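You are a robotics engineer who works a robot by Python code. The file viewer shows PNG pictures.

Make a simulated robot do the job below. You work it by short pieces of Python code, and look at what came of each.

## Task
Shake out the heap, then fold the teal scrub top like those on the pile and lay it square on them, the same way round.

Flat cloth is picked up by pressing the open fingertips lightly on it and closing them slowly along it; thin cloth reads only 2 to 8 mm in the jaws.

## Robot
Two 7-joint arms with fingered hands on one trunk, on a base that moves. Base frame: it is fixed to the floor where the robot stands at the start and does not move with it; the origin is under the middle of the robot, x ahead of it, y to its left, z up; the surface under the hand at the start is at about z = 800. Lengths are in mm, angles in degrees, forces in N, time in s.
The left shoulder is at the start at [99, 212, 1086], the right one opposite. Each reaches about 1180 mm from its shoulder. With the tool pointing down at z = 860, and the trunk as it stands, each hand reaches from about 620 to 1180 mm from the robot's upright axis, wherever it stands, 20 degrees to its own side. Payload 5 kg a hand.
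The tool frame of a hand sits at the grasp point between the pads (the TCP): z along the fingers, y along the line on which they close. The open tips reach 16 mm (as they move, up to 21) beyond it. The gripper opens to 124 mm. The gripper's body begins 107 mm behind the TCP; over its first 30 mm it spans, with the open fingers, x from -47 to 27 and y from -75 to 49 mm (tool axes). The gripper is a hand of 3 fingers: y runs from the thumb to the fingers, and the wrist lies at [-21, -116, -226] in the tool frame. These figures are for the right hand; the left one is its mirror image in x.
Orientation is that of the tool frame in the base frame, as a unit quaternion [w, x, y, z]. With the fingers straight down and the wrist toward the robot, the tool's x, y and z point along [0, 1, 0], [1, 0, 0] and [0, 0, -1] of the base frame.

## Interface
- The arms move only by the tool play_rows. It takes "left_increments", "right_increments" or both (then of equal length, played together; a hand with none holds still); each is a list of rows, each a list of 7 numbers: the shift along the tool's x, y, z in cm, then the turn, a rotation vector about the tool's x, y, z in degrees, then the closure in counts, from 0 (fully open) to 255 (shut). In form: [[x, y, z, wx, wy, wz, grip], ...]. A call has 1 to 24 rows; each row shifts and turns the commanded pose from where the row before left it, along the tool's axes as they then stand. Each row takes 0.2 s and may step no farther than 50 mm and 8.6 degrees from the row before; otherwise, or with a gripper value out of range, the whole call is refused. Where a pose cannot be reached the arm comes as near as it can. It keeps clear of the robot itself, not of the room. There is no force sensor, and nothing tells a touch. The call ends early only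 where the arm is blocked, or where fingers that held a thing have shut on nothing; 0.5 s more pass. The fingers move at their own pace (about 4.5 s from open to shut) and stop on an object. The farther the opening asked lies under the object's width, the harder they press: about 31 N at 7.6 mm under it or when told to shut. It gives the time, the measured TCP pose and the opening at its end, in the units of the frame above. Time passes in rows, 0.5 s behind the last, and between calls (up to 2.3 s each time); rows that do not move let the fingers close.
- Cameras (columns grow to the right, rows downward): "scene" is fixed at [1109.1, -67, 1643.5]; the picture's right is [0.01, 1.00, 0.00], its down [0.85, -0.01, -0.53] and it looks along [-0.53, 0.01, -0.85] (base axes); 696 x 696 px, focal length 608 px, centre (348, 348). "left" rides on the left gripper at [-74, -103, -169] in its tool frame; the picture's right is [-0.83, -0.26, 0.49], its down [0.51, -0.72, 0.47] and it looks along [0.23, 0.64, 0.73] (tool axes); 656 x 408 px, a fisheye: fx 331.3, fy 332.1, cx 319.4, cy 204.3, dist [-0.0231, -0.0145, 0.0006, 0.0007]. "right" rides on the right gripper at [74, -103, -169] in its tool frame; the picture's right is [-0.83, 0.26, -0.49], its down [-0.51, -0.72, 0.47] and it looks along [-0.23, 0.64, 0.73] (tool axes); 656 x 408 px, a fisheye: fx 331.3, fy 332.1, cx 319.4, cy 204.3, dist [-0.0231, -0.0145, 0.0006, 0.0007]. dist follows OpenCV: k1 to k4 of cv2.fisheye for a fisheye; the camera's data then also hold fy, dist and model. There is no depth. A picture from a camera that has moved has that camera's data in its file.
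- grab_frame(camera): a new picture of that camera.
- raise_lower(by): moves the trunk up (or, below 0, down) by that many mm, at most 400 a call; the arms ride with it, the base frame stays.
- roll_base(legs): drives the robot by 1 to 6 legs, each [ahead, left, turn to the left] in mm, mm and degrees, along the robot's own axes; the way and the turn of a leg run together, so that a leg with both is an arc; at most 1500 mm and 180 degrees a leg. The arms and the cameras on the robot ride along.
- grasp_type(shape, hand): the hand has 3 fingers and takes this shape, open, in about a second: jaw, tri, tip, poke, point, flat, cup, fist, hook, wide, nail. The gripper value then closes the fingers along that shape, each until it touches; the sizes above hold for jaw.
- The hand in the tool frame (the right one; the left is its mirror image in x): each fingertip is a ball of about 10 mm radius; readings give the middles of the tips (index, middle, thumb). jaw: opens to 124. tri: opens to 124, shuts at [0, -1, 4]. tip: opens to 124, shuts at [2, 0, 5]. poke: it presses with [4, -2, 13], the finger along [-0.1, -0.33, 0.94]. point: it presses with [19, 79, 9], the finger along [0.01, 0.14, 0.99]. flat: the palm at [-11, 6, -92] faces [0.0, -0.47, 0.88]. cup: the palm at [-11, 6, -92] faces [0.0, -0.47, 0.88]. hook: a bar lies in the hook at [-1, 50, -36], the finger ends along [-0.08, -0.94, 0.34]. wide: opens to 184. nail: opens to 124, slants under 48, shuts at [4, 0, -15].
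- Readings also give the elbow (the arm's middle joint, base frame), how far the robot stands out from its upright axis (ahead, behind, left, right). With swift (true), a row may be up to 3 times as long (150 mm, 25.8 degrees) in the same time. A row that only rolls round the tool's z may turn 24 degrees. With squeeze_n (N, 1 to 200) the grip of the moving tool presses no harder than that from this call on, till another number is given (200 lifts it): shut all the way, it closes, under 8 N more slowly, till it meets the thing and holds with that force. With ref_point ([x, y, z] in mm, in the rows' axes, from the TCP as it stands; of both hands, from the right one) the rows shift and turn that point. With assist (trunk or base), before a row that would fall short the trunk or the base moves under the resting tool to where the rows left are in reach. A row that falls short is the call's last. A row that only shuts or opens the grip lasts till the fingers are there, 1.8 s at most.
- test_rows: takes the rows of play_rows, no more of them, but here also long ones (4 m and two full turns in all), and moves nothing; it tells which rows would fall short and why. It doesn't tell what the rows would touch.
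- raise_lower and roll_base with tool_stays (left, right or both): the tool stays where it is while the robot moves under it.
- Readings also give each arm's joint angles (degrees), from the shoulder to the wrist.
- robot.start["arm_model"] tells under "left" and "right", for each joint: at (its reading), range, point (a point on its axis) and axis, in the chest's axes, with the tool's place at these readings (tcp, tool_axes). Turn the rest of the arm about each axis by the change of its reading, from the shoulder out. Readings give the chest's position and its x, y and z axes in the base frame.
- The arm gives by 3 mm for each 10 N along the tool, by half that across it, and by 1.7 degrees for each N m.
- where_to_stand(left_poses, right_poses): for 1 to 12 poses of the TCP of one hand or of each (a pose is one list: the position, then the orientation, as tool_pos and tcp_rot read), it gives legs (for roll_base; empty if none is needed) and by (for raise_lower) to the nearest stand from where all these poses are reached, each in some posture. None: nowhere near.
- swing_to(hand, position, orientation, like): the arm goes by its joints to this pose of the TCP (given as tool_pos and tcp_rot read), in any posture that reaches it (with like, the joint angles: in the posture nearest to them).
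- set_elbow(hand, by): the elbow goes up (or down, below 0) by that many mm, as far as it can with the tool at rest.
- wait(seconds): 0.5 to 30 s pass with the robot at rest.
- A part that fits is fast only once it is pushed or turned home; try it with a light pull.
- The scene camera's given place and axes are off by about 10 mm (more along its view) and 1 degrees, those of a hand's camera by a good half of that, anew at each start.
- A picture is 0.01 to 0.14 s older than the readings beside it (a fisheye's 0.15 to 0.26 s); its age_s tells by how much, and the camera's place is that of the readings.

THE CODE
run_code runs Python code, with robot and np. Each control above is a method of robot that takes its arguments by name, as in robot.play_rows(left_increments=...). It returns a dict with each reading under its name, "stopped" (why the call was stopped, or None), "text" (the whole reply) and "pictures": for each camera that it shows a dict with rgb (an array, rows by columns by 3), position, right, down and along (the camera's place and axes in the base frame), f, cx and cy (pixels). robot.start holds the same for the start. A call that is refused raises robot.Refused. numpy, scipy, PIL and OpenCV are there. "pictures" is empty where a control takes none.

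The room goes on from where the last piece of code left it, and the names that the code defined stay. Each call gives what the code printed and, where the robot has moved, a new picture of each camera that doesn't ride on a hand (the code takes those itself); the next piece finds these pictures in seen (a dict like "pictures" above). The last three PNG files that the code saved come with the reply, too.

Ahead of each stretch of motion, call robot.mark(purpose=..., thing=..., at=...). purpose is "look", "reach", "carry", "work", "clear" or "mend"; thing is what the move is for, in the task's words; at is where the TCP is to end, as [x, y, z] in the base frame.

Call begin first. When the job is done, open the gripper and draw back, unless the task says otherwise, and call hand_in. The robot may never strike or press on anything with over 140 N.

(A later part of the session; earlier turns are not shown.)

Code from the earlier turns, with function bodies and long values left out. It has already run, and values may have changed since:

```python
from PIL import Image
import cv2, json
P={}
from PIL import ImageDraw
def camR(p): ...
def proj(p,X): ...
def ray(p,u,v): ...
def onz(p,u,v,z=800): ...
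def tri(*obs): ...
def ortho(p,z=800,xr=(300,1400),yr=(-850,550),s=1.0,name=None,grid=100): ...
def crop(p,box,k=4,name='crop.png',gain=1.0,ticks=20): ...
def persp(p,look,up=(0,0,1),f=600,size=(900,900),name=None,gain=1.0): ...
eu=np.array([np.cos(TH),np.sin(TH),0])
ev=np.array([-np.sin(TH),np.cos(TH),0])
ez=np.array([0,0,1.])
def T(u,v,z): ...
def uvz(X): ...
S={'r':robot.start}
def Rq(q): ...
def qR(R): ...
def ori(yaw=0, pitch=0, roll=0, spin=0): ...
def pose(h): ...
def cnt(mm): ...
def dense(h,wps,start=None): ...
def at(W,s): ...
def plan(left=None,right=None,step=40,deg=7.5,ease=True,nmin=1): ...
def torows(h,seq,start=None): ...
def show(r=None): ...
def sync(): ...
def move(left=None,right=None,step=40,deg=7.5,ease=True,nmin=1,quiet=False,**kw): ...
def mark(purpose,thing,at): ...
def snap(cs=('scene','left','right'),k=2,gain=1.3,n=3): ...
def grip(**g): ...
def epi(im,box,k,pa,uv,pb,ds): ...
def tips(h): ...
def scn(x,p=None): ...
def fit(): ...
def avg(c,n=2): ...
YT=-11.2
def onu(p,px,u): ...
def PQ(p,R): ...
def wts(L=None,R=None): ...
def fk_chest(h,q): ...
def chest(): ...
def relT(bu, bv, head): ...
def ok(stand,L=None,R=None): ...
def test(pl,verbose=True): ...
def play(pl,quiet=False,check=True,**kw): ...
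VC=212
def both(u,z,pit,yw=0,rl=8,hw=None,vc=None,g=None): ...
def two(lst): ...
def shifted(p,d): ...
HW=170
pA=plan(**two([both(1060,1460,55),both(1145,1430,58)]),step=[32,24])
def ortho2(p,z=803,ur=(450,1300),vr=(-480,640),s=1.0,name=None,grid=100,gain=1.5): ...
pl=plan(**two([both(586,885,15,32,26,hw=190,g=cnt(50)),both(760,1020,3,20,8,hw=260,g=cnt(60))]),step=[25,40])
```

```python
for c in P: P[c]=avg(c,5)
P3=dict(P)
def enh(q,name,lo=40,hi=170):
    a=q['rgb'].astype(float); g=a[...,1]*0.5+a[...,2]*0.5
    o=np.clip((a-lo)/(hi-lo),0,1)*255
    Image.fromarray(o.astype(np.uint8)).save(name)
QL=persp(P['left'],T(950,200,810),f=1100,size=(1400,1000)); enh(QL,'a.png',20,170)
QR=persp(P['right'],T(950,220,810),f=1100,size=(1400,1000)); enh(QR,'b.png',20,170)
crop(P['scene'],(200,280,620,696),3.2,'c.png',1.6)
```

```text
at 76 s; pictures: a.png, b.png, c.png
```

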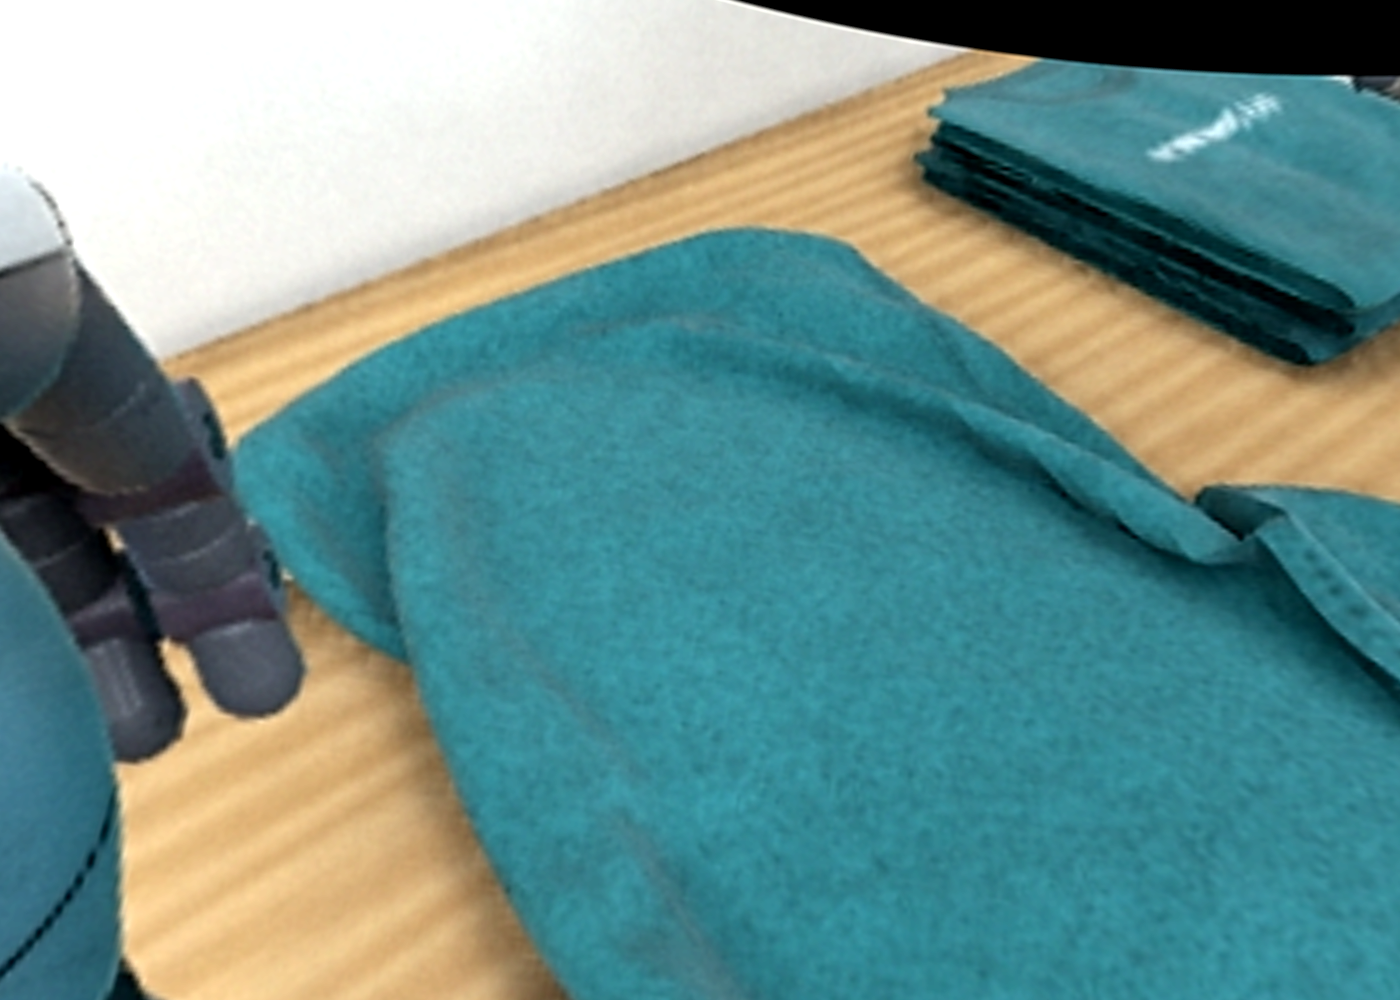

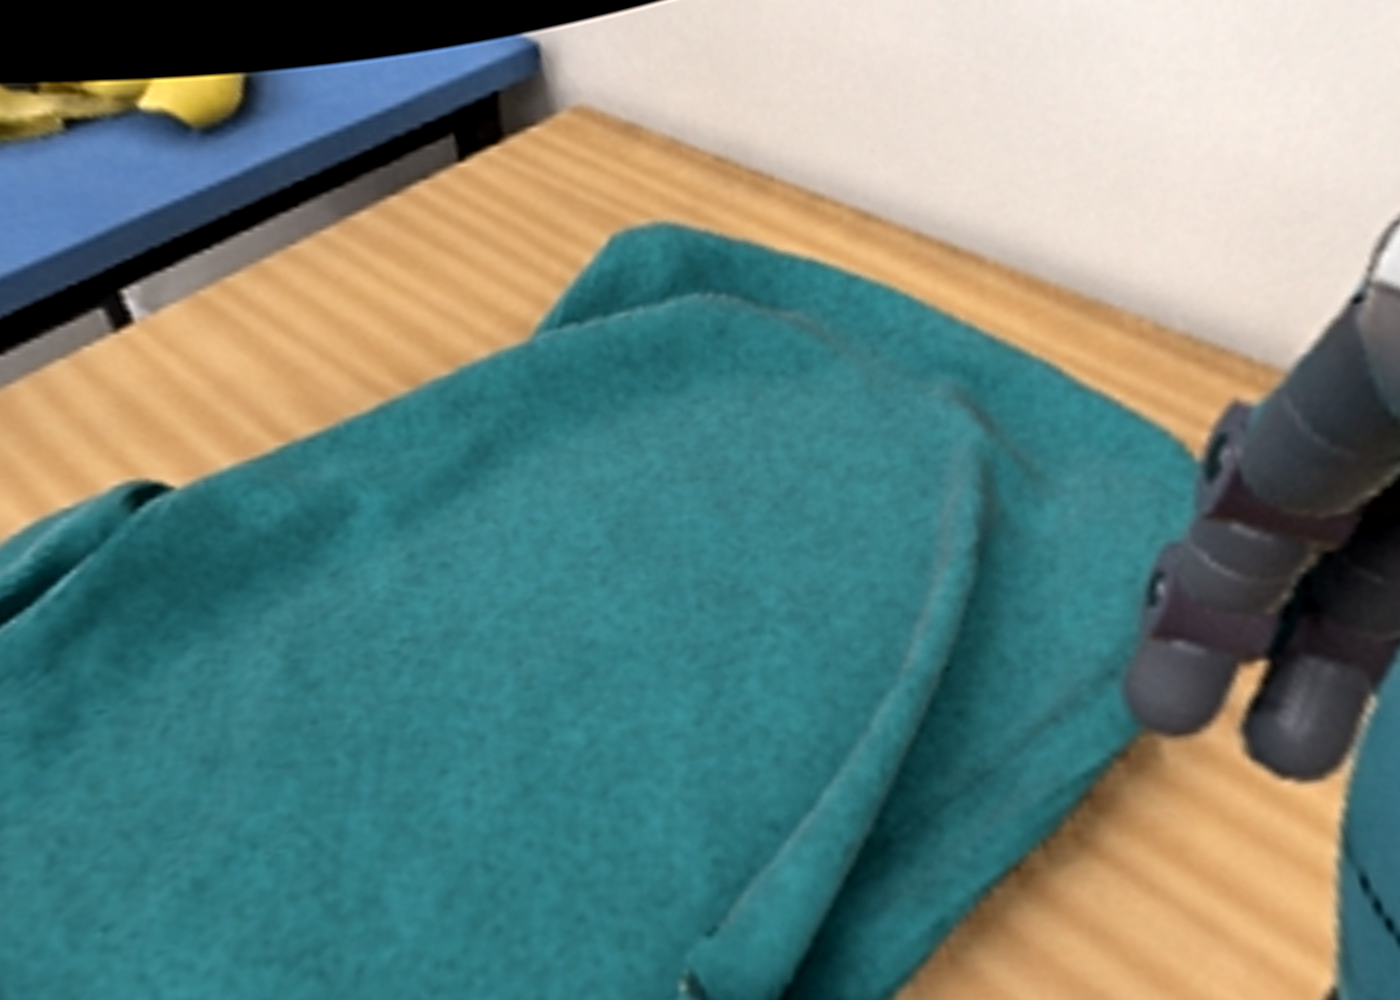

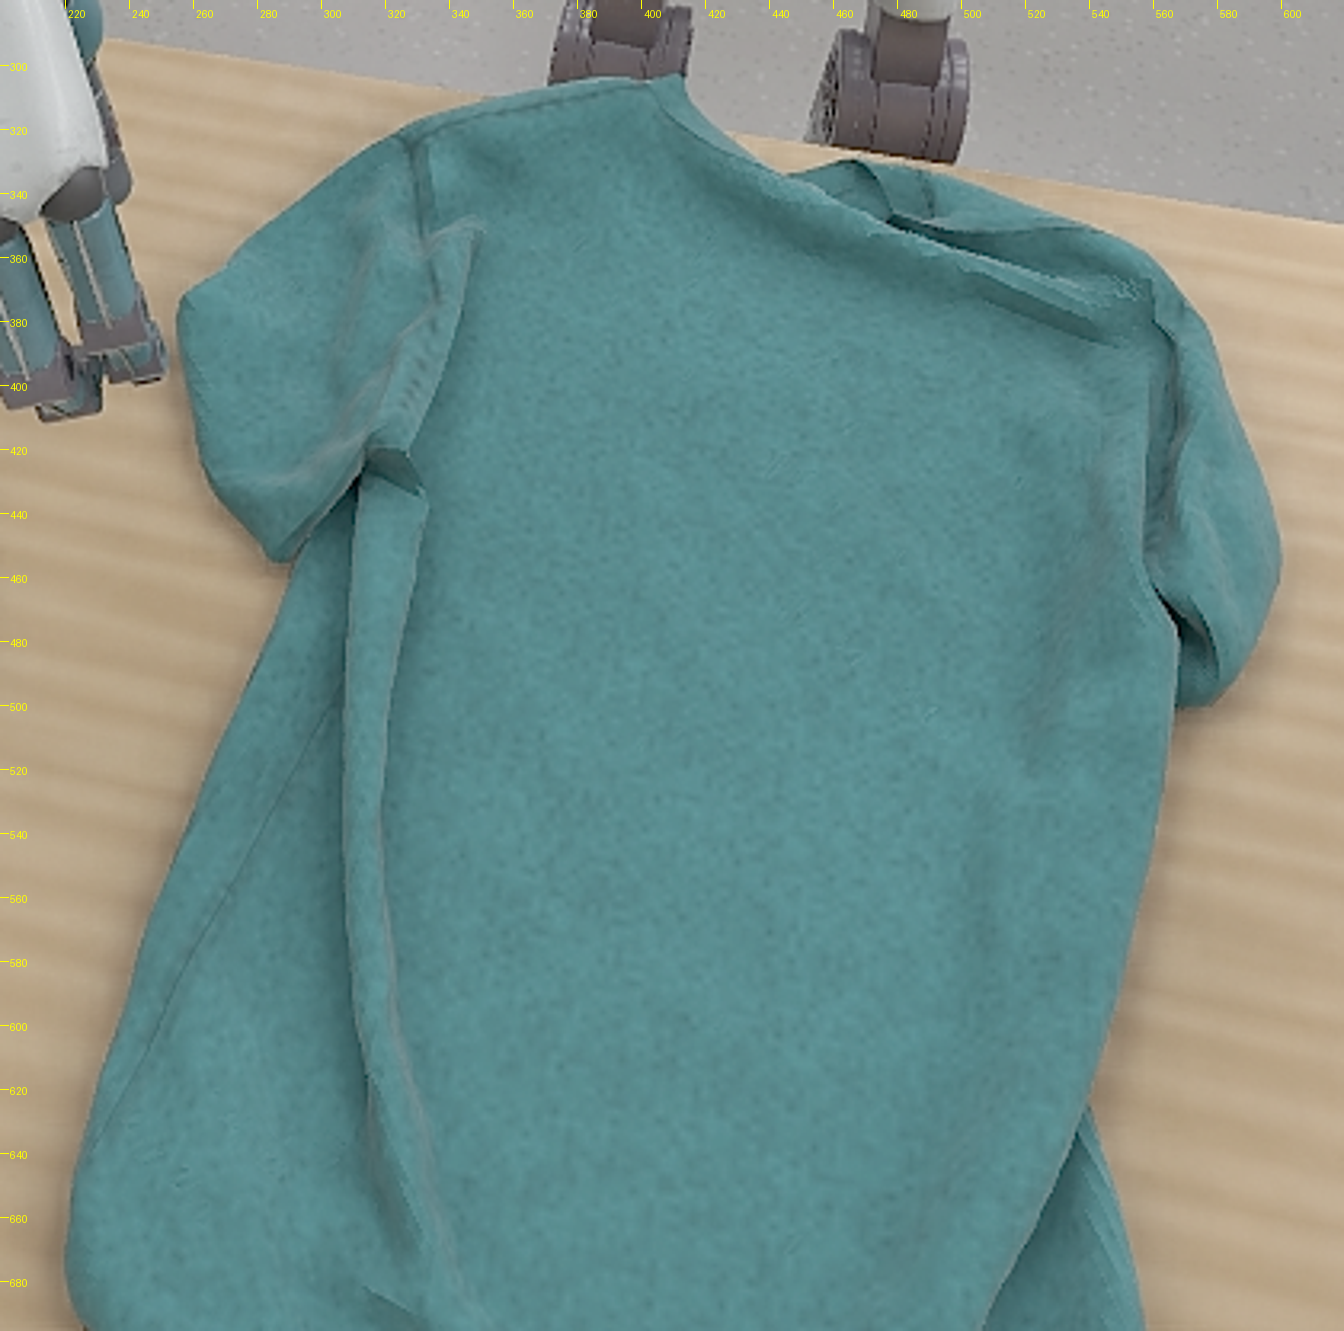

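```python
def O(yaw,pitch=0,roll=0,spin=0): return ori(YT+yaw,pitch,roll,spin)
C=212
sets={
'hem':([(T(1090,410,820),O(-70,10,10)),(T(1150,450,825),O(-70,10,10)),(T(1000,450,1000),O(-70,10,0))],[(T(1060,0,820),O(70,10,-10)),(T(1150,-30,825),O(70,10,-10)),(T(1000,-30,1000),O(70,10,0))]),
'sleeves':([(T(690,440,817),O(-60)),(T(660,510,830),O(-60))],[(T(650,-40,817),O(55)),(T(660,-90,830),O(55))]),
'Lfold Lfar':([(T(1120,440,817),O(-80,0,10)),(T(1120,265,830),O(-80,-10,10))],[(T(670,500,817),O(100)),(T(670,205,830),O(90,20))]),
'Lfold Lnear':([(T(670,500,817),O(-60)),(T(670,205,830),O(-70,-15))],[(T(1120,440,817),O(80,0,-10)),(T(1120,265,830),O(80,20,-10))]),
}
for st in [(148,211,YT),(220,211,YT),(290,211,YT)]:
    for k,(L,R) in sets.items(): print(st,k,ok(st,L,R))
```

```text
(148, 211, -11.2) hem legs: [[150.0, 0.0, 0.0]] by: -100.0
(148, 211, -11.2) sleeves legs: [] by: 0.0
(148, 211, -11.2) Lfold Lfar legs: [[150.0, 0.0, 0.0]] by: -100.0
(148, 211, -11.2) Lfold Lnear legs: [[150.0, 0.0, 0.0], [0.0, 0.0, 15.0]] by: -100.0
(220, 211, -11.2) hem legs: [[150.0, 0.0, 0.0]] by: 0.0
(220, 211, -11.2) sleeves legs: [] by: 0.0
(220, 211, -11.2) Lfold Lfar legs: [[75.0, 0.0, 0.0]] by: -100.0
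(220, 211, -11.2) Lfold Lnear legs: [[75.0, 0.0, 0.0], [0.0, 0.0, 15.0]] by: -100.0
(290, 211, -11.2) hem legs: [[75.0, 0.0, 0.0]] by: 0.0
(290, 211, -11.2) sleeves legs: [] by: 0.0
(290, 211, -11.2) Lfold Lfar legs: [] by: -100.0
(290, 211, -11.2) Lfold Lnear legs: [[0.0, 0.0, 15.0]] by: -100.0
at 76 s; pictures: scene
```

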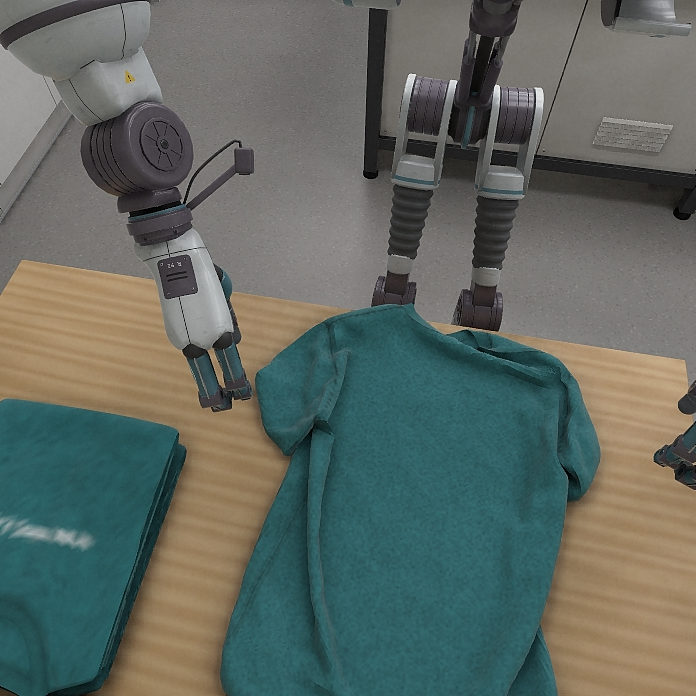

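```python
RL=O(-72); RR=O(55)
pl=plan(left=[(T(685,460,900),RL,cnt(46))],right=[(T(650,-48,900),RR,cnt(56))])
test(pl)
test(plan(left=[(T(685,460,900),RL),(T(685,452,818),RL),(T(660,510,840),O(-55))],right=[(T(650,-48,900),RR),(T(650,-48,818),RR),(T(655,-85,840),RR)]))
```

```text
every row is in reach
every row is in reach
at 76 s; pictures: scene
```

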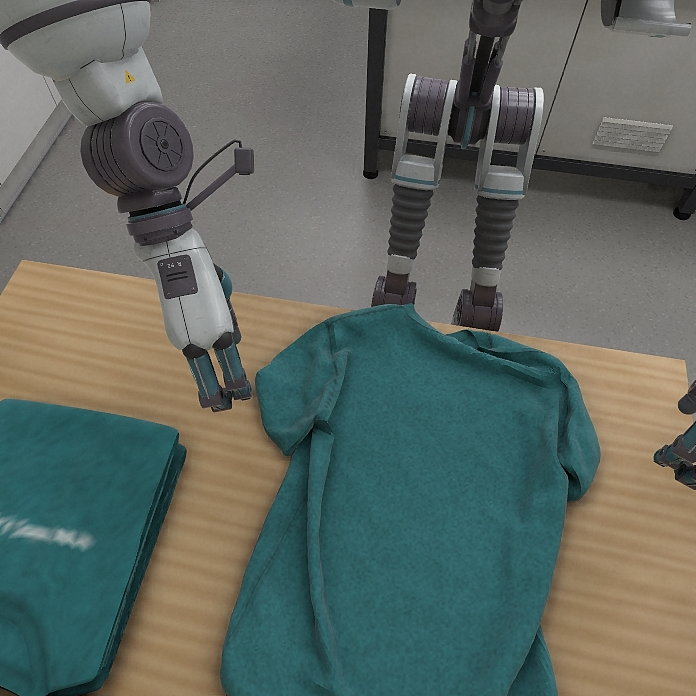

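```python
mark('reach','teal scrub top, sleeves',T(650,-48,900))
play(pl)
for c in P: P[c]=avg(c,3)
crop(P['left'],(200,0,656,408),3,'a.png',1.5,20)
crop(P['right'],(0,0,456,408),3,'b.png',1.5,20)
```

```text
left [761.7 317.8 899.8] uvz [685.5 459.7 899.8] err [ 0.4 -0.4 -0.2] 0.5 open 46.5 q [94.7, 74.5, -90.8, 121.6, 96.5, -44.1, -34.3] elb [525.1, 789.0, 1233.2]
right [ 628.5 -173.2  900.1] uvz [650.2 -47.8 900.1] err [0.2 0.1 0.1] 0.1 open 56.2 q [-20.2, 131.1, 1.9, 130.7, -28.3, -4.5, 116.8] elb [372.9, -440.0, 1488.9]
t 78.0 stopped None chest [227.8, 171.0, 1291.9] [-474.0, 89.0]
at 78 s; pictures: scene, a.png, b.png
```

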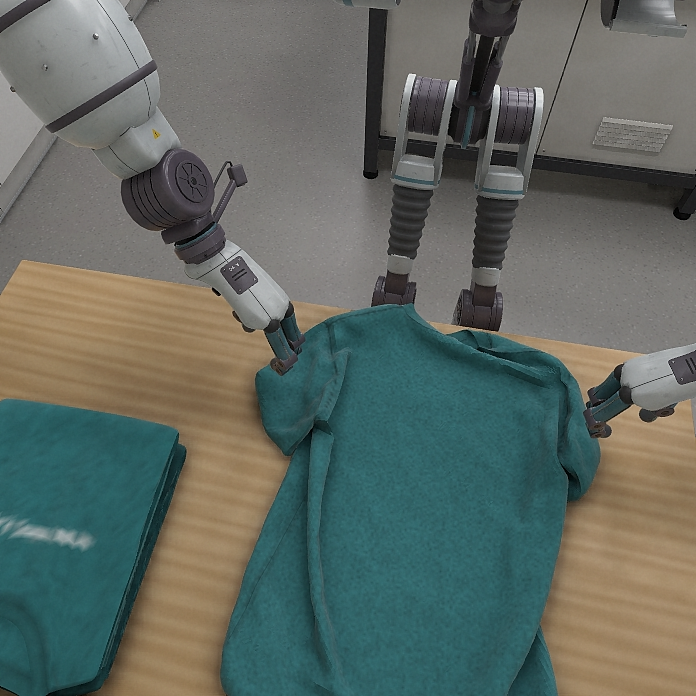

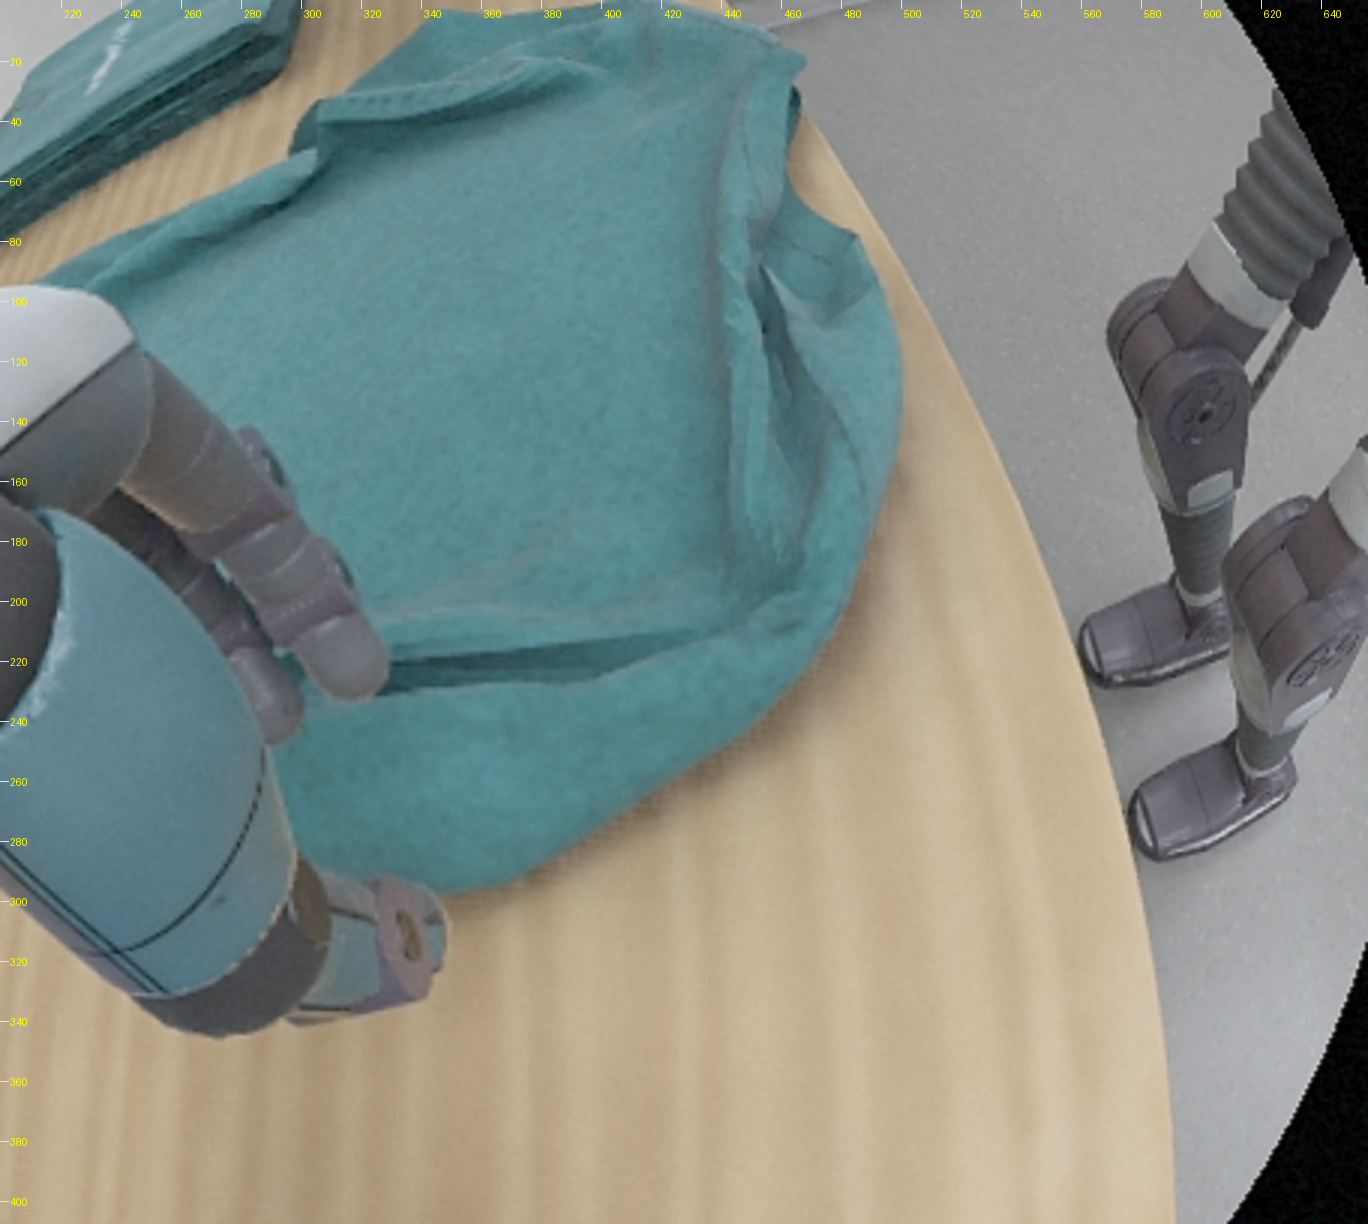

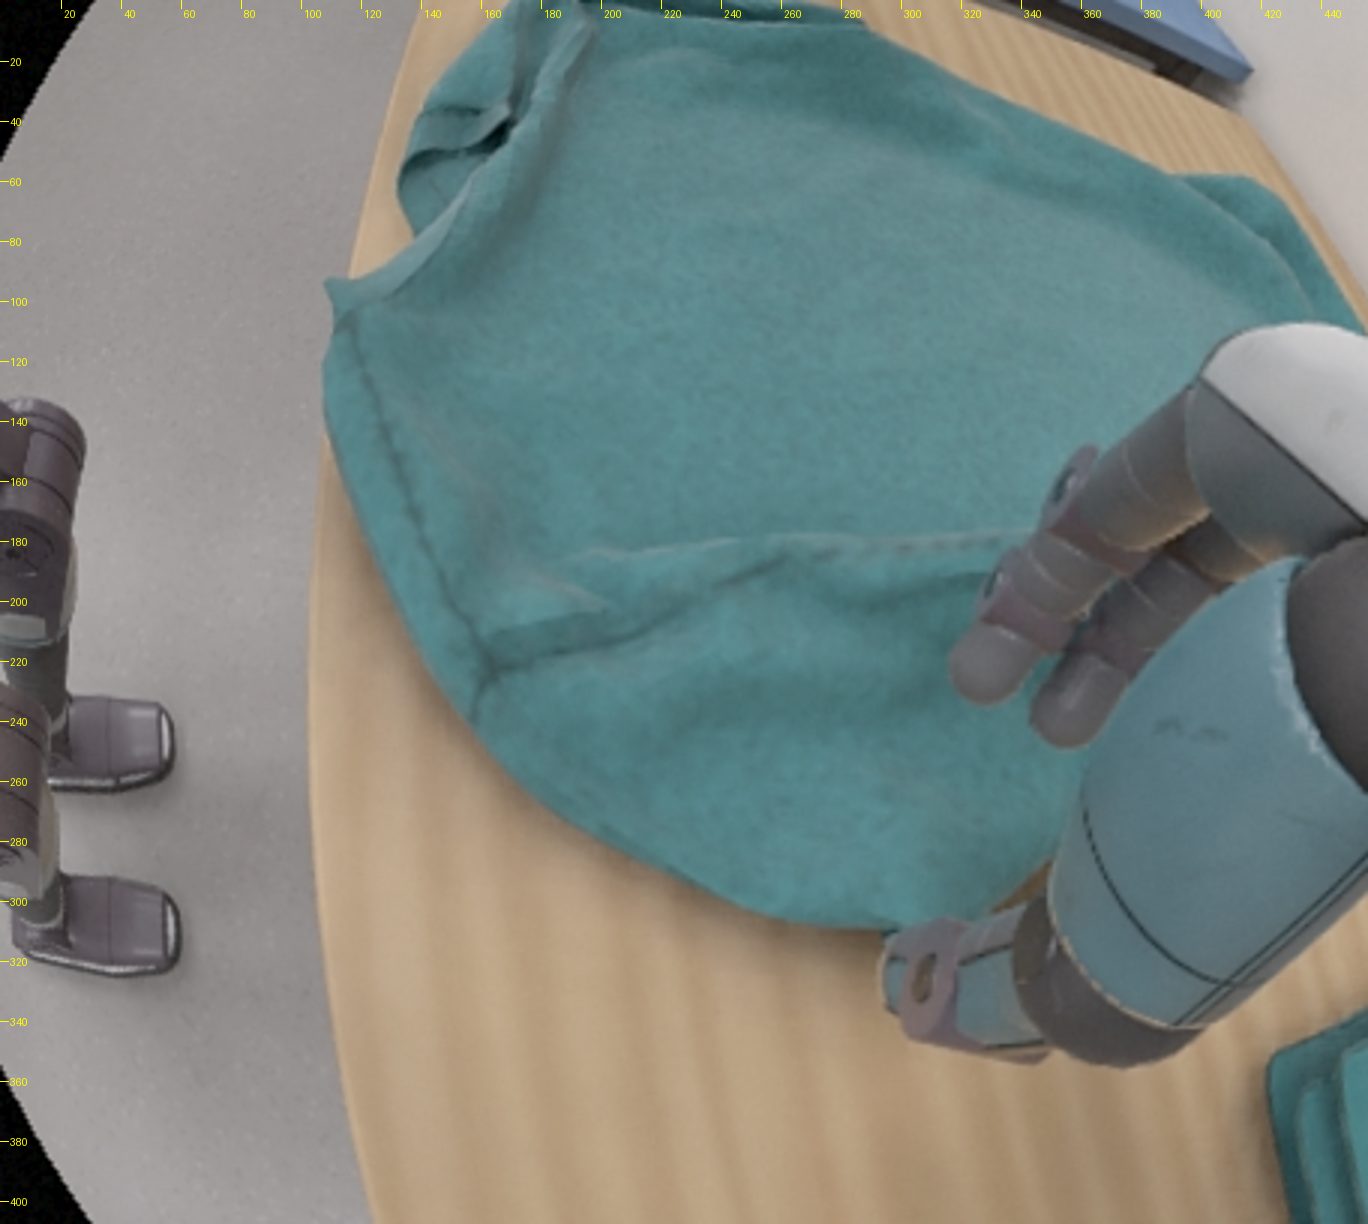

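```python
def side(ims,name):
    W=sum(i.width for i in ims); H=max(i.height for i in ims); o=Image.new('RGB',(W,H)); x=0
    for i in ims: o.paste(i,(x,0)); x+=i.width
    o.save(name)
side([ortho2(p,z=818,ur=(500,820),vr=(320,520),s=2.3,grid=20) for p in (P3['scene'],P3['left'],P['left'])],'a.png')
side([ortho2(p,z=818,ur=(500,820),vr=(-110,90),s=2.3,grid=20) for p in (P3['scene'],P3['right'],P['right'])],'b.png')
print([uvz(t) for t in tips('left')],[uvz(t) for t in tips('right')])
```

```text
[array([687.5, 427.2, 895.1]), array([709.7, 432.5, 894.7]), array([675.4, 491.5, 896.9])] [array([664.1, -12.3, 895.4]), array([684.7, -25.2, 896.7]), array([628.3, -80. , 896.9])]
at 78 s; pictures: a.png, b.png
```

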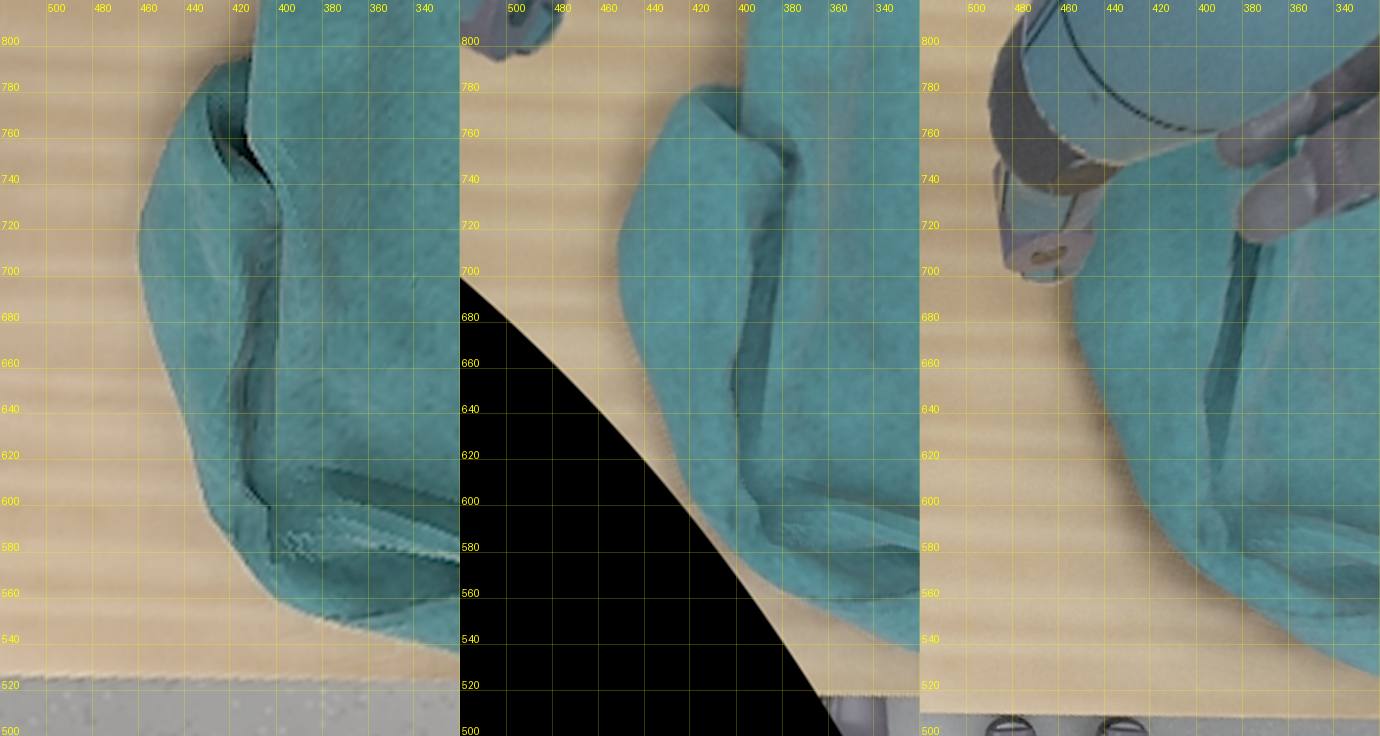

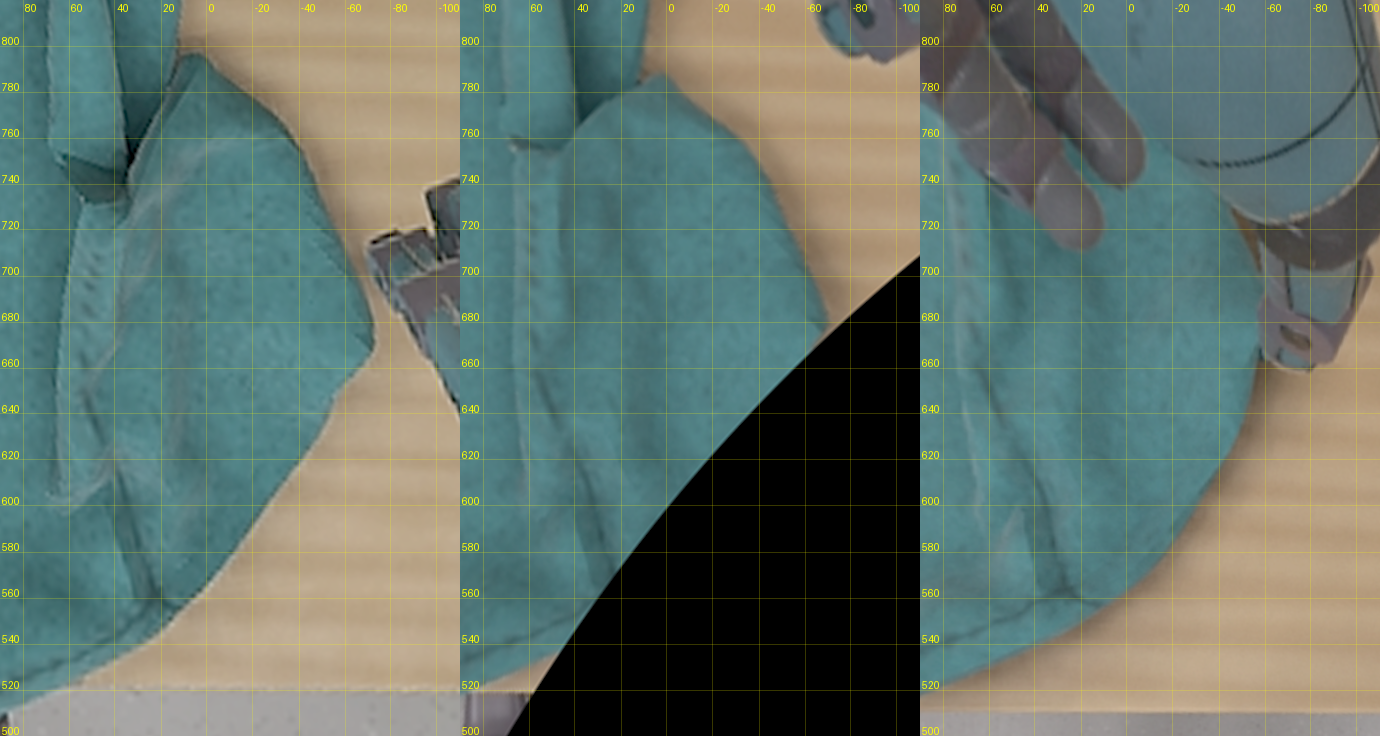

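```python
mark('reach','teal scrub top, sleeves',T(645,-41,817))
move(left=[(T(688,450,850),RL),(T(688,449,817),RL)],right=[(T(646,-42,850),RR),(T(645,-41,817),RR)],step=[30,15])
mark('work','teal scrub top, pinch the sleeves',T(645,-41,817))
grip(left=255,right=255)
print(S['r']['left_fingertips'],S['r']['right_fingertips'])
for c in P: P[c]=avg(c,1)
crop(P['left'],(200,100,560,408),3,'a.png',1.5,20)
crop(P['right'],(100,100,456,408),3,'b.png',1.5,20)
```

```text
left [762.6 306.3 818.8] uvz [688.6 448.6 818.8] err [ 0.5 -0.5  1.8] 0.4 open 46.7 q [90.2, 70.2, -95.4, 116.9, 92.1, -36.8, -35.4] elb [547.1, 771.0, 1205.2]
right [ 625.  -164.9  819.1] uvz [645.1 -40.4 819.1] err [0.2 0.6 2.1] 0.4 open 55.9 q [-35.4, 129.7, 8.5, 126.5, -30.3, -10.7, 113.9] elb [412.2, -452.2, 1416.0]
t 79.6 stopped None chest [226.5, 171.4, 1292.2] [-474.0, 89.0]
left [761.9 306.2 818.4] uvz [687.9 448.4 818.4] err [-0.2 -0.6  1.4] 0.4 open 0.0 q [90.3, 70.2, -95.5, 117.0, 91.9, -37.0, -35.2] elb [547.2, 770.1, 1205.2]
right [ 624.6 -164.9  819.2] uvz [644.7 -40.4 819.2] err [-0.2  0.6  2.2] 0.2 open 0.0 q [-35.3, 129.9, 8.4, 126.6, -30.2, -10.7, 114.0] elb [412.9, -451.0, 1417.9]
t 83.1 stopped None chest [226.8, 171.4, 1292.0] [-474.0, 89.0]
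[[-8.8, 5.7, 5.9], [15.2, 1.8, 3.9], [0.5, -13.6, 4.5]] [[9.3, 5.0, 4.6], [-15.4, 4.1, 4.2], [-0.2, -9.7, 4.1]]
at 83 s; pictures: scene, a.png, b.png
```

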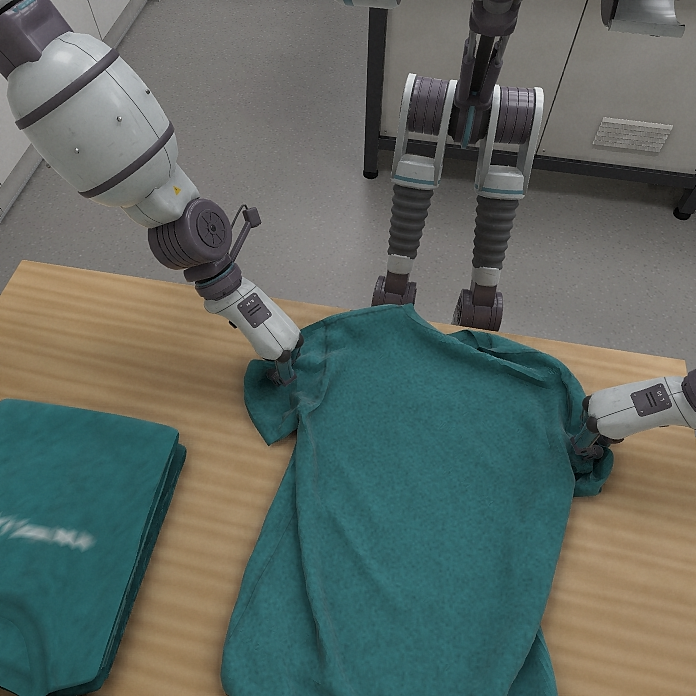

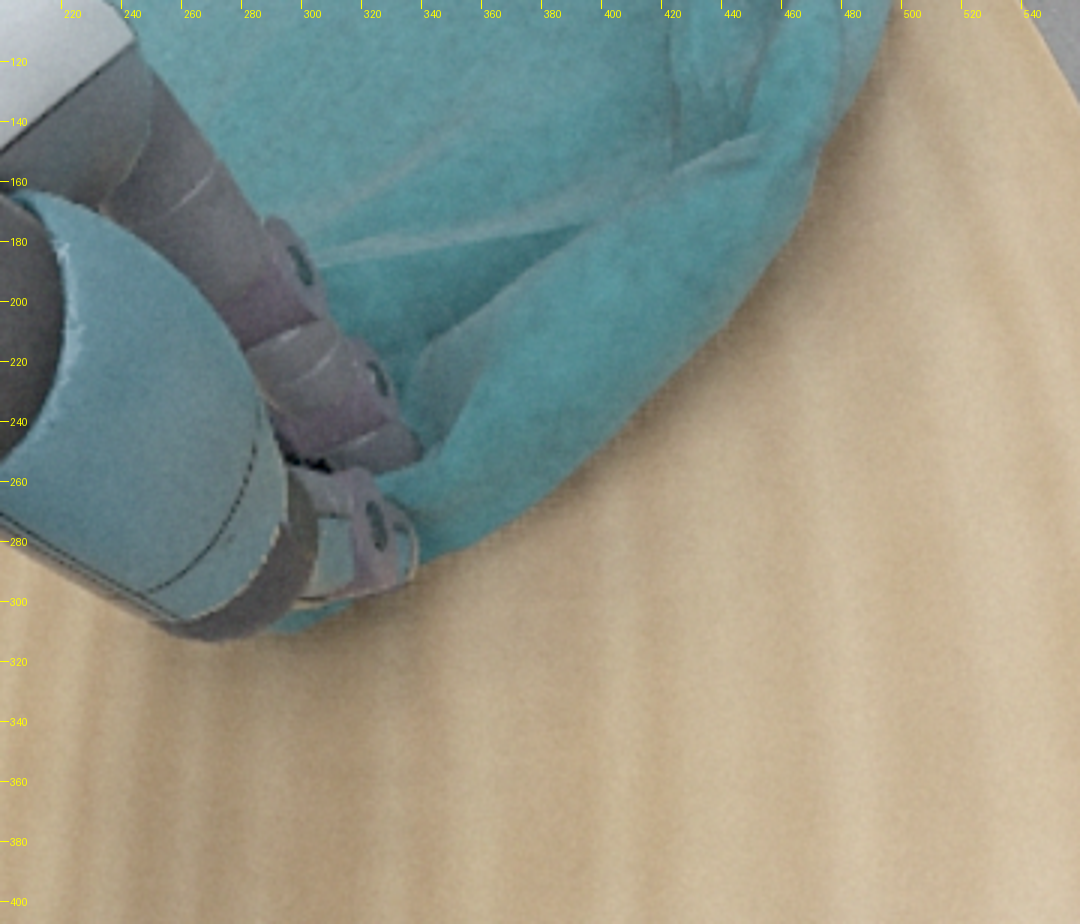

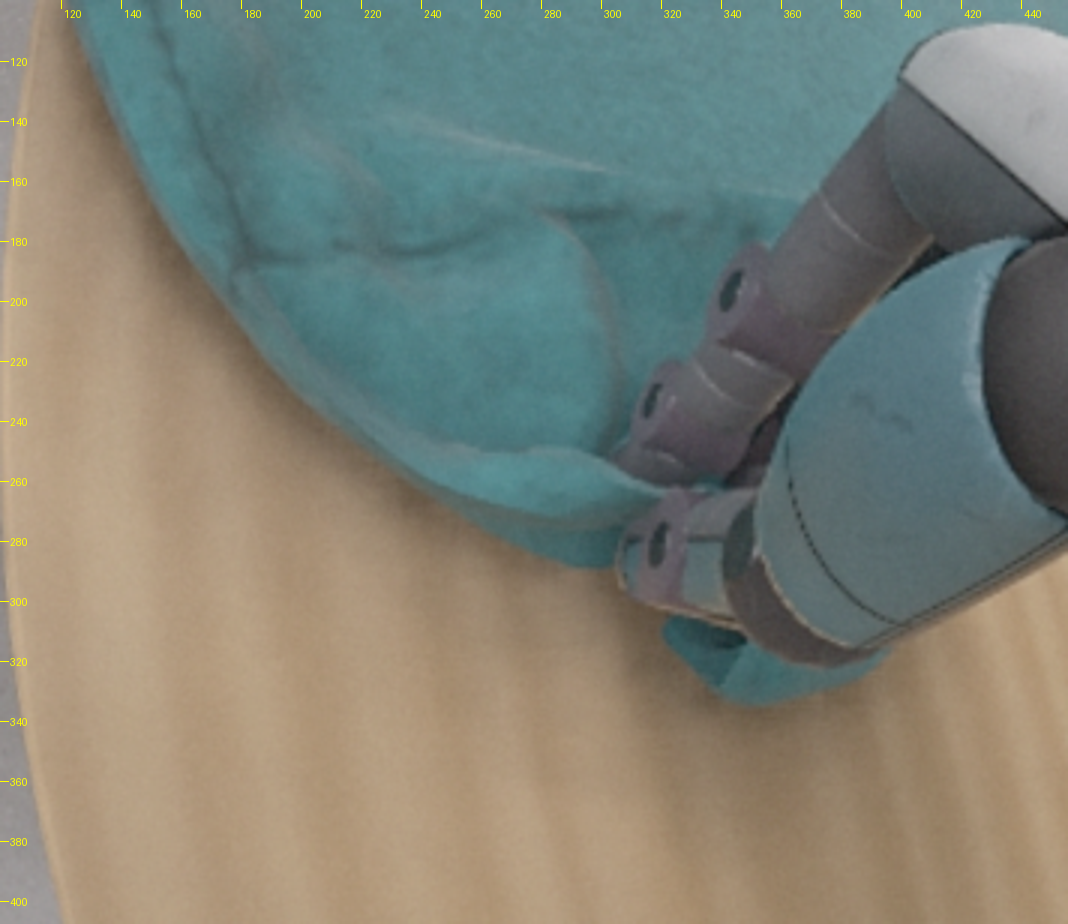

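```python
mark('work','teal scrub top, spread the sleeves',T(655,-62,880))
move(left=[(T(682,462,860),O(-70,5)),(T(662,505,885),O(-62,15))],right=[(T(648,-45,860),O(56,5)),(T(655,-62,885),O(58,15))],step=20)
for c in P: P[c]=avg(c,2)
crop(P['left'],(100,0,656,408),2.2,'a.png',1.5,20)
crop(P['right'],(0,0,556,408),2.2,'b.png',1.5,20)
ortho2(P['scene'],z=820,ur=(450,1120),vr=(-200,620),s=1.6,name='c.png',grid=50)
```

```text
left [748.5 366.5 884.8] uvz [663.1 504.9 884.8] err [ 1.  -0.3 -0.2] 0.2 open 0.0 q [84.6, 85.8, -89.7, 122.2, 118.1, -24.9, -57.1] elb [439.9, 829.2, 1250.0]
right [ 631.  -187.9  885.2] uvz [655.5 -61.8 885.2] err [0.5 0.1 0.2] 0.4 open 0.0 q [-25.9, 103.8, 12.2, 126.4, -42.7, 7.3, 110.7] elb [228.1, -516.0, 1337.1]
t 85.0 stopped None chest [228.3, 171.1, 1292.0] [-474.0, 89.0]
at 86 s; pictures: scene, a.png, b.png, c.png
```

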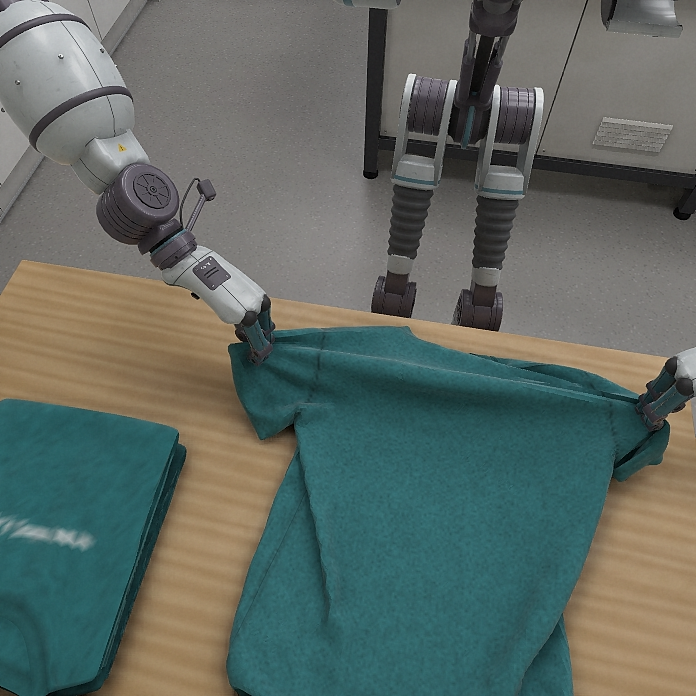

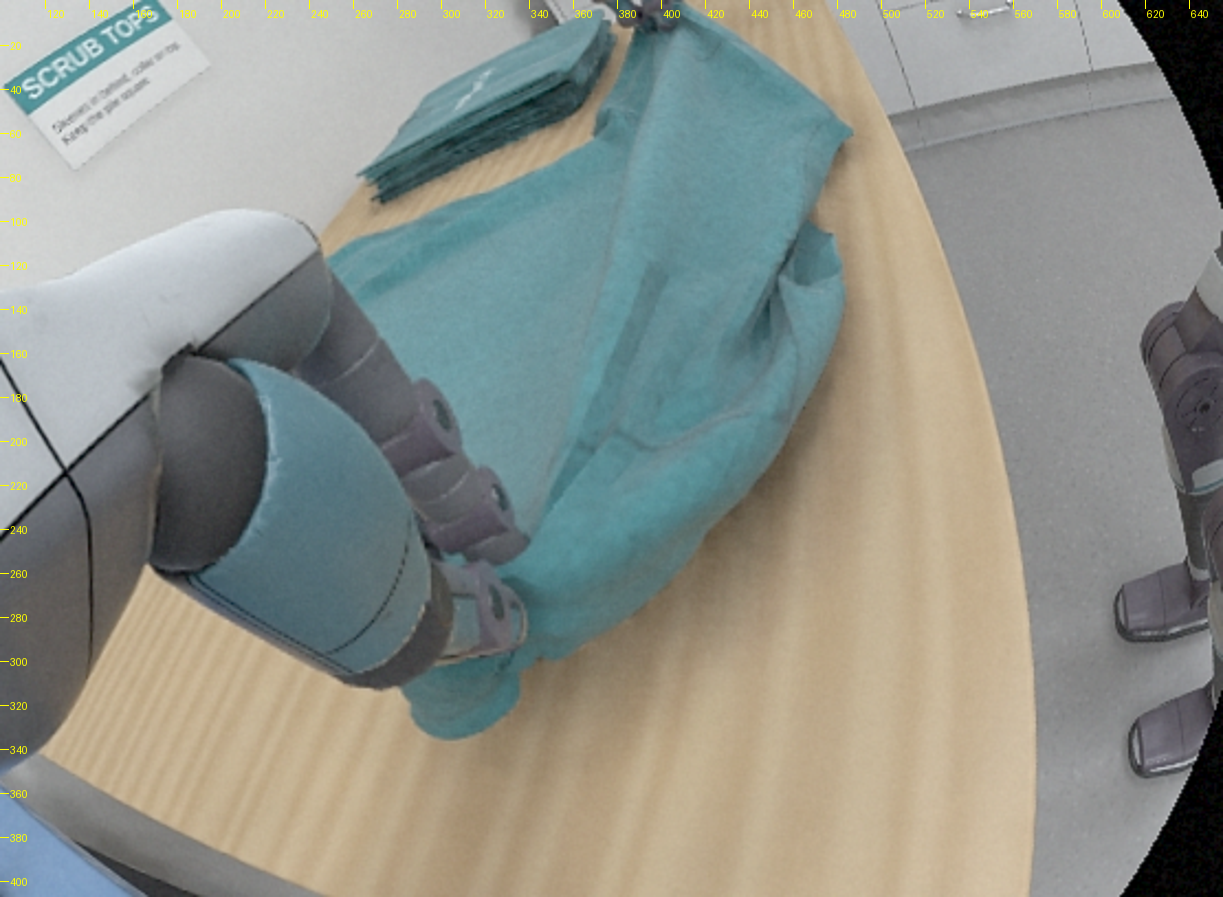

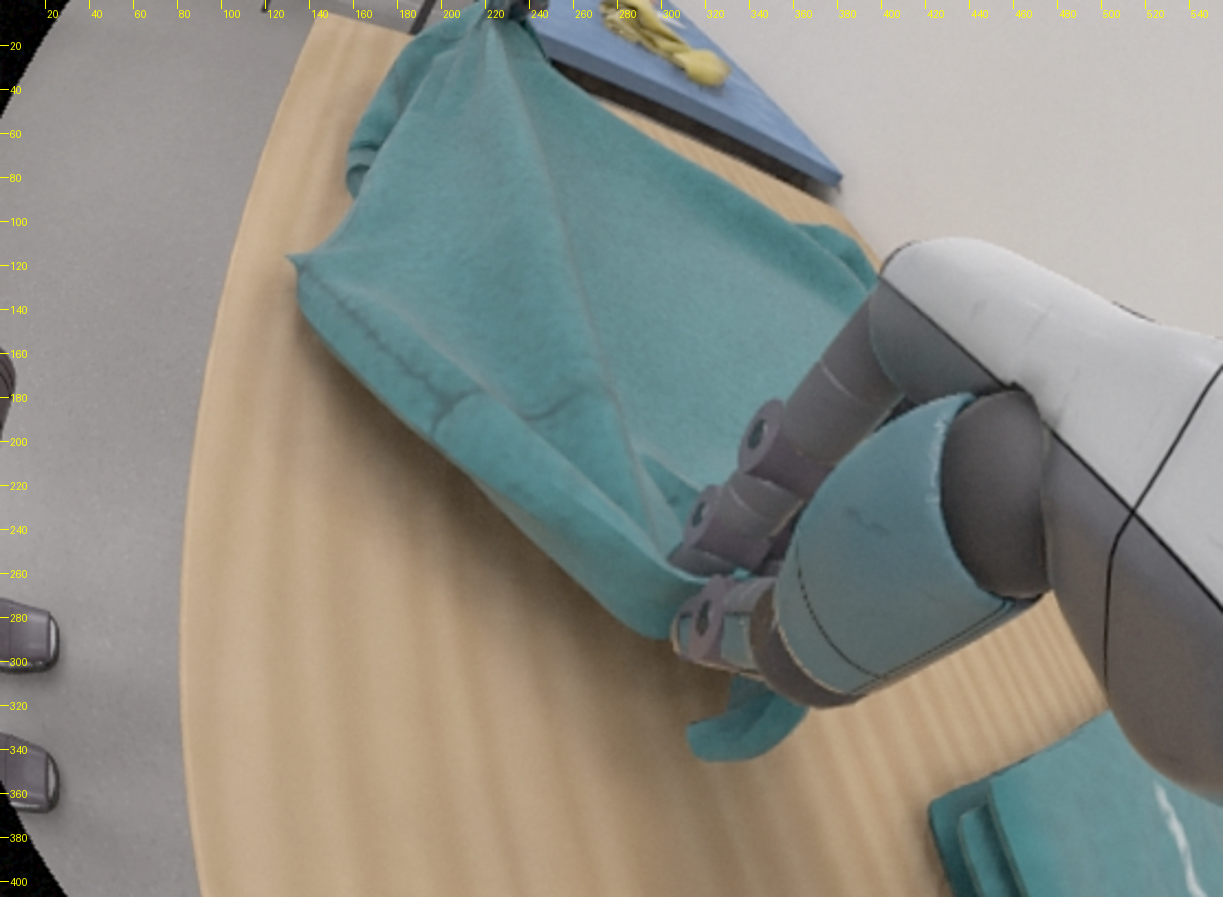

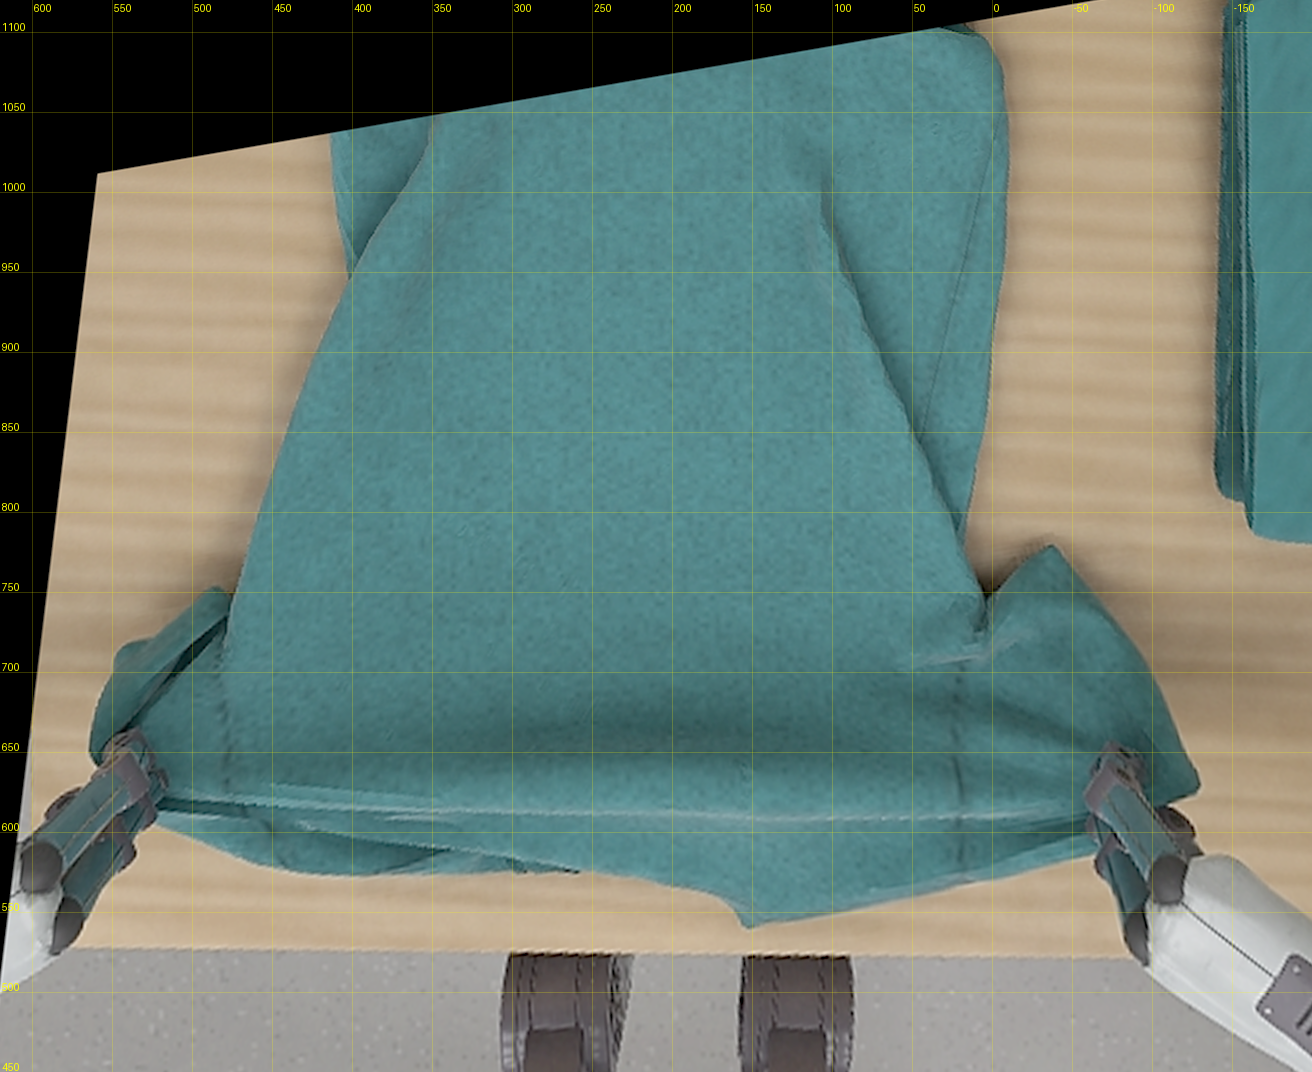

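```python
crop(P['scene'],(210,620,330,696),9,'a.png',1.7,10)
for uu in (560,535,510):
    pl=plan(left=[(T(630,505,865),O(-66,15)),(T(uu-10,505,850),O(-75,15))],right=[(T(635,-62,865),O(62,15)),(T(uu,-62,850),O(75,15))],step=30); test(pl)
```

```text
every row is in reach
every row is in reach
every row is in reach
at 86 s; pictures: scene, a.png
```

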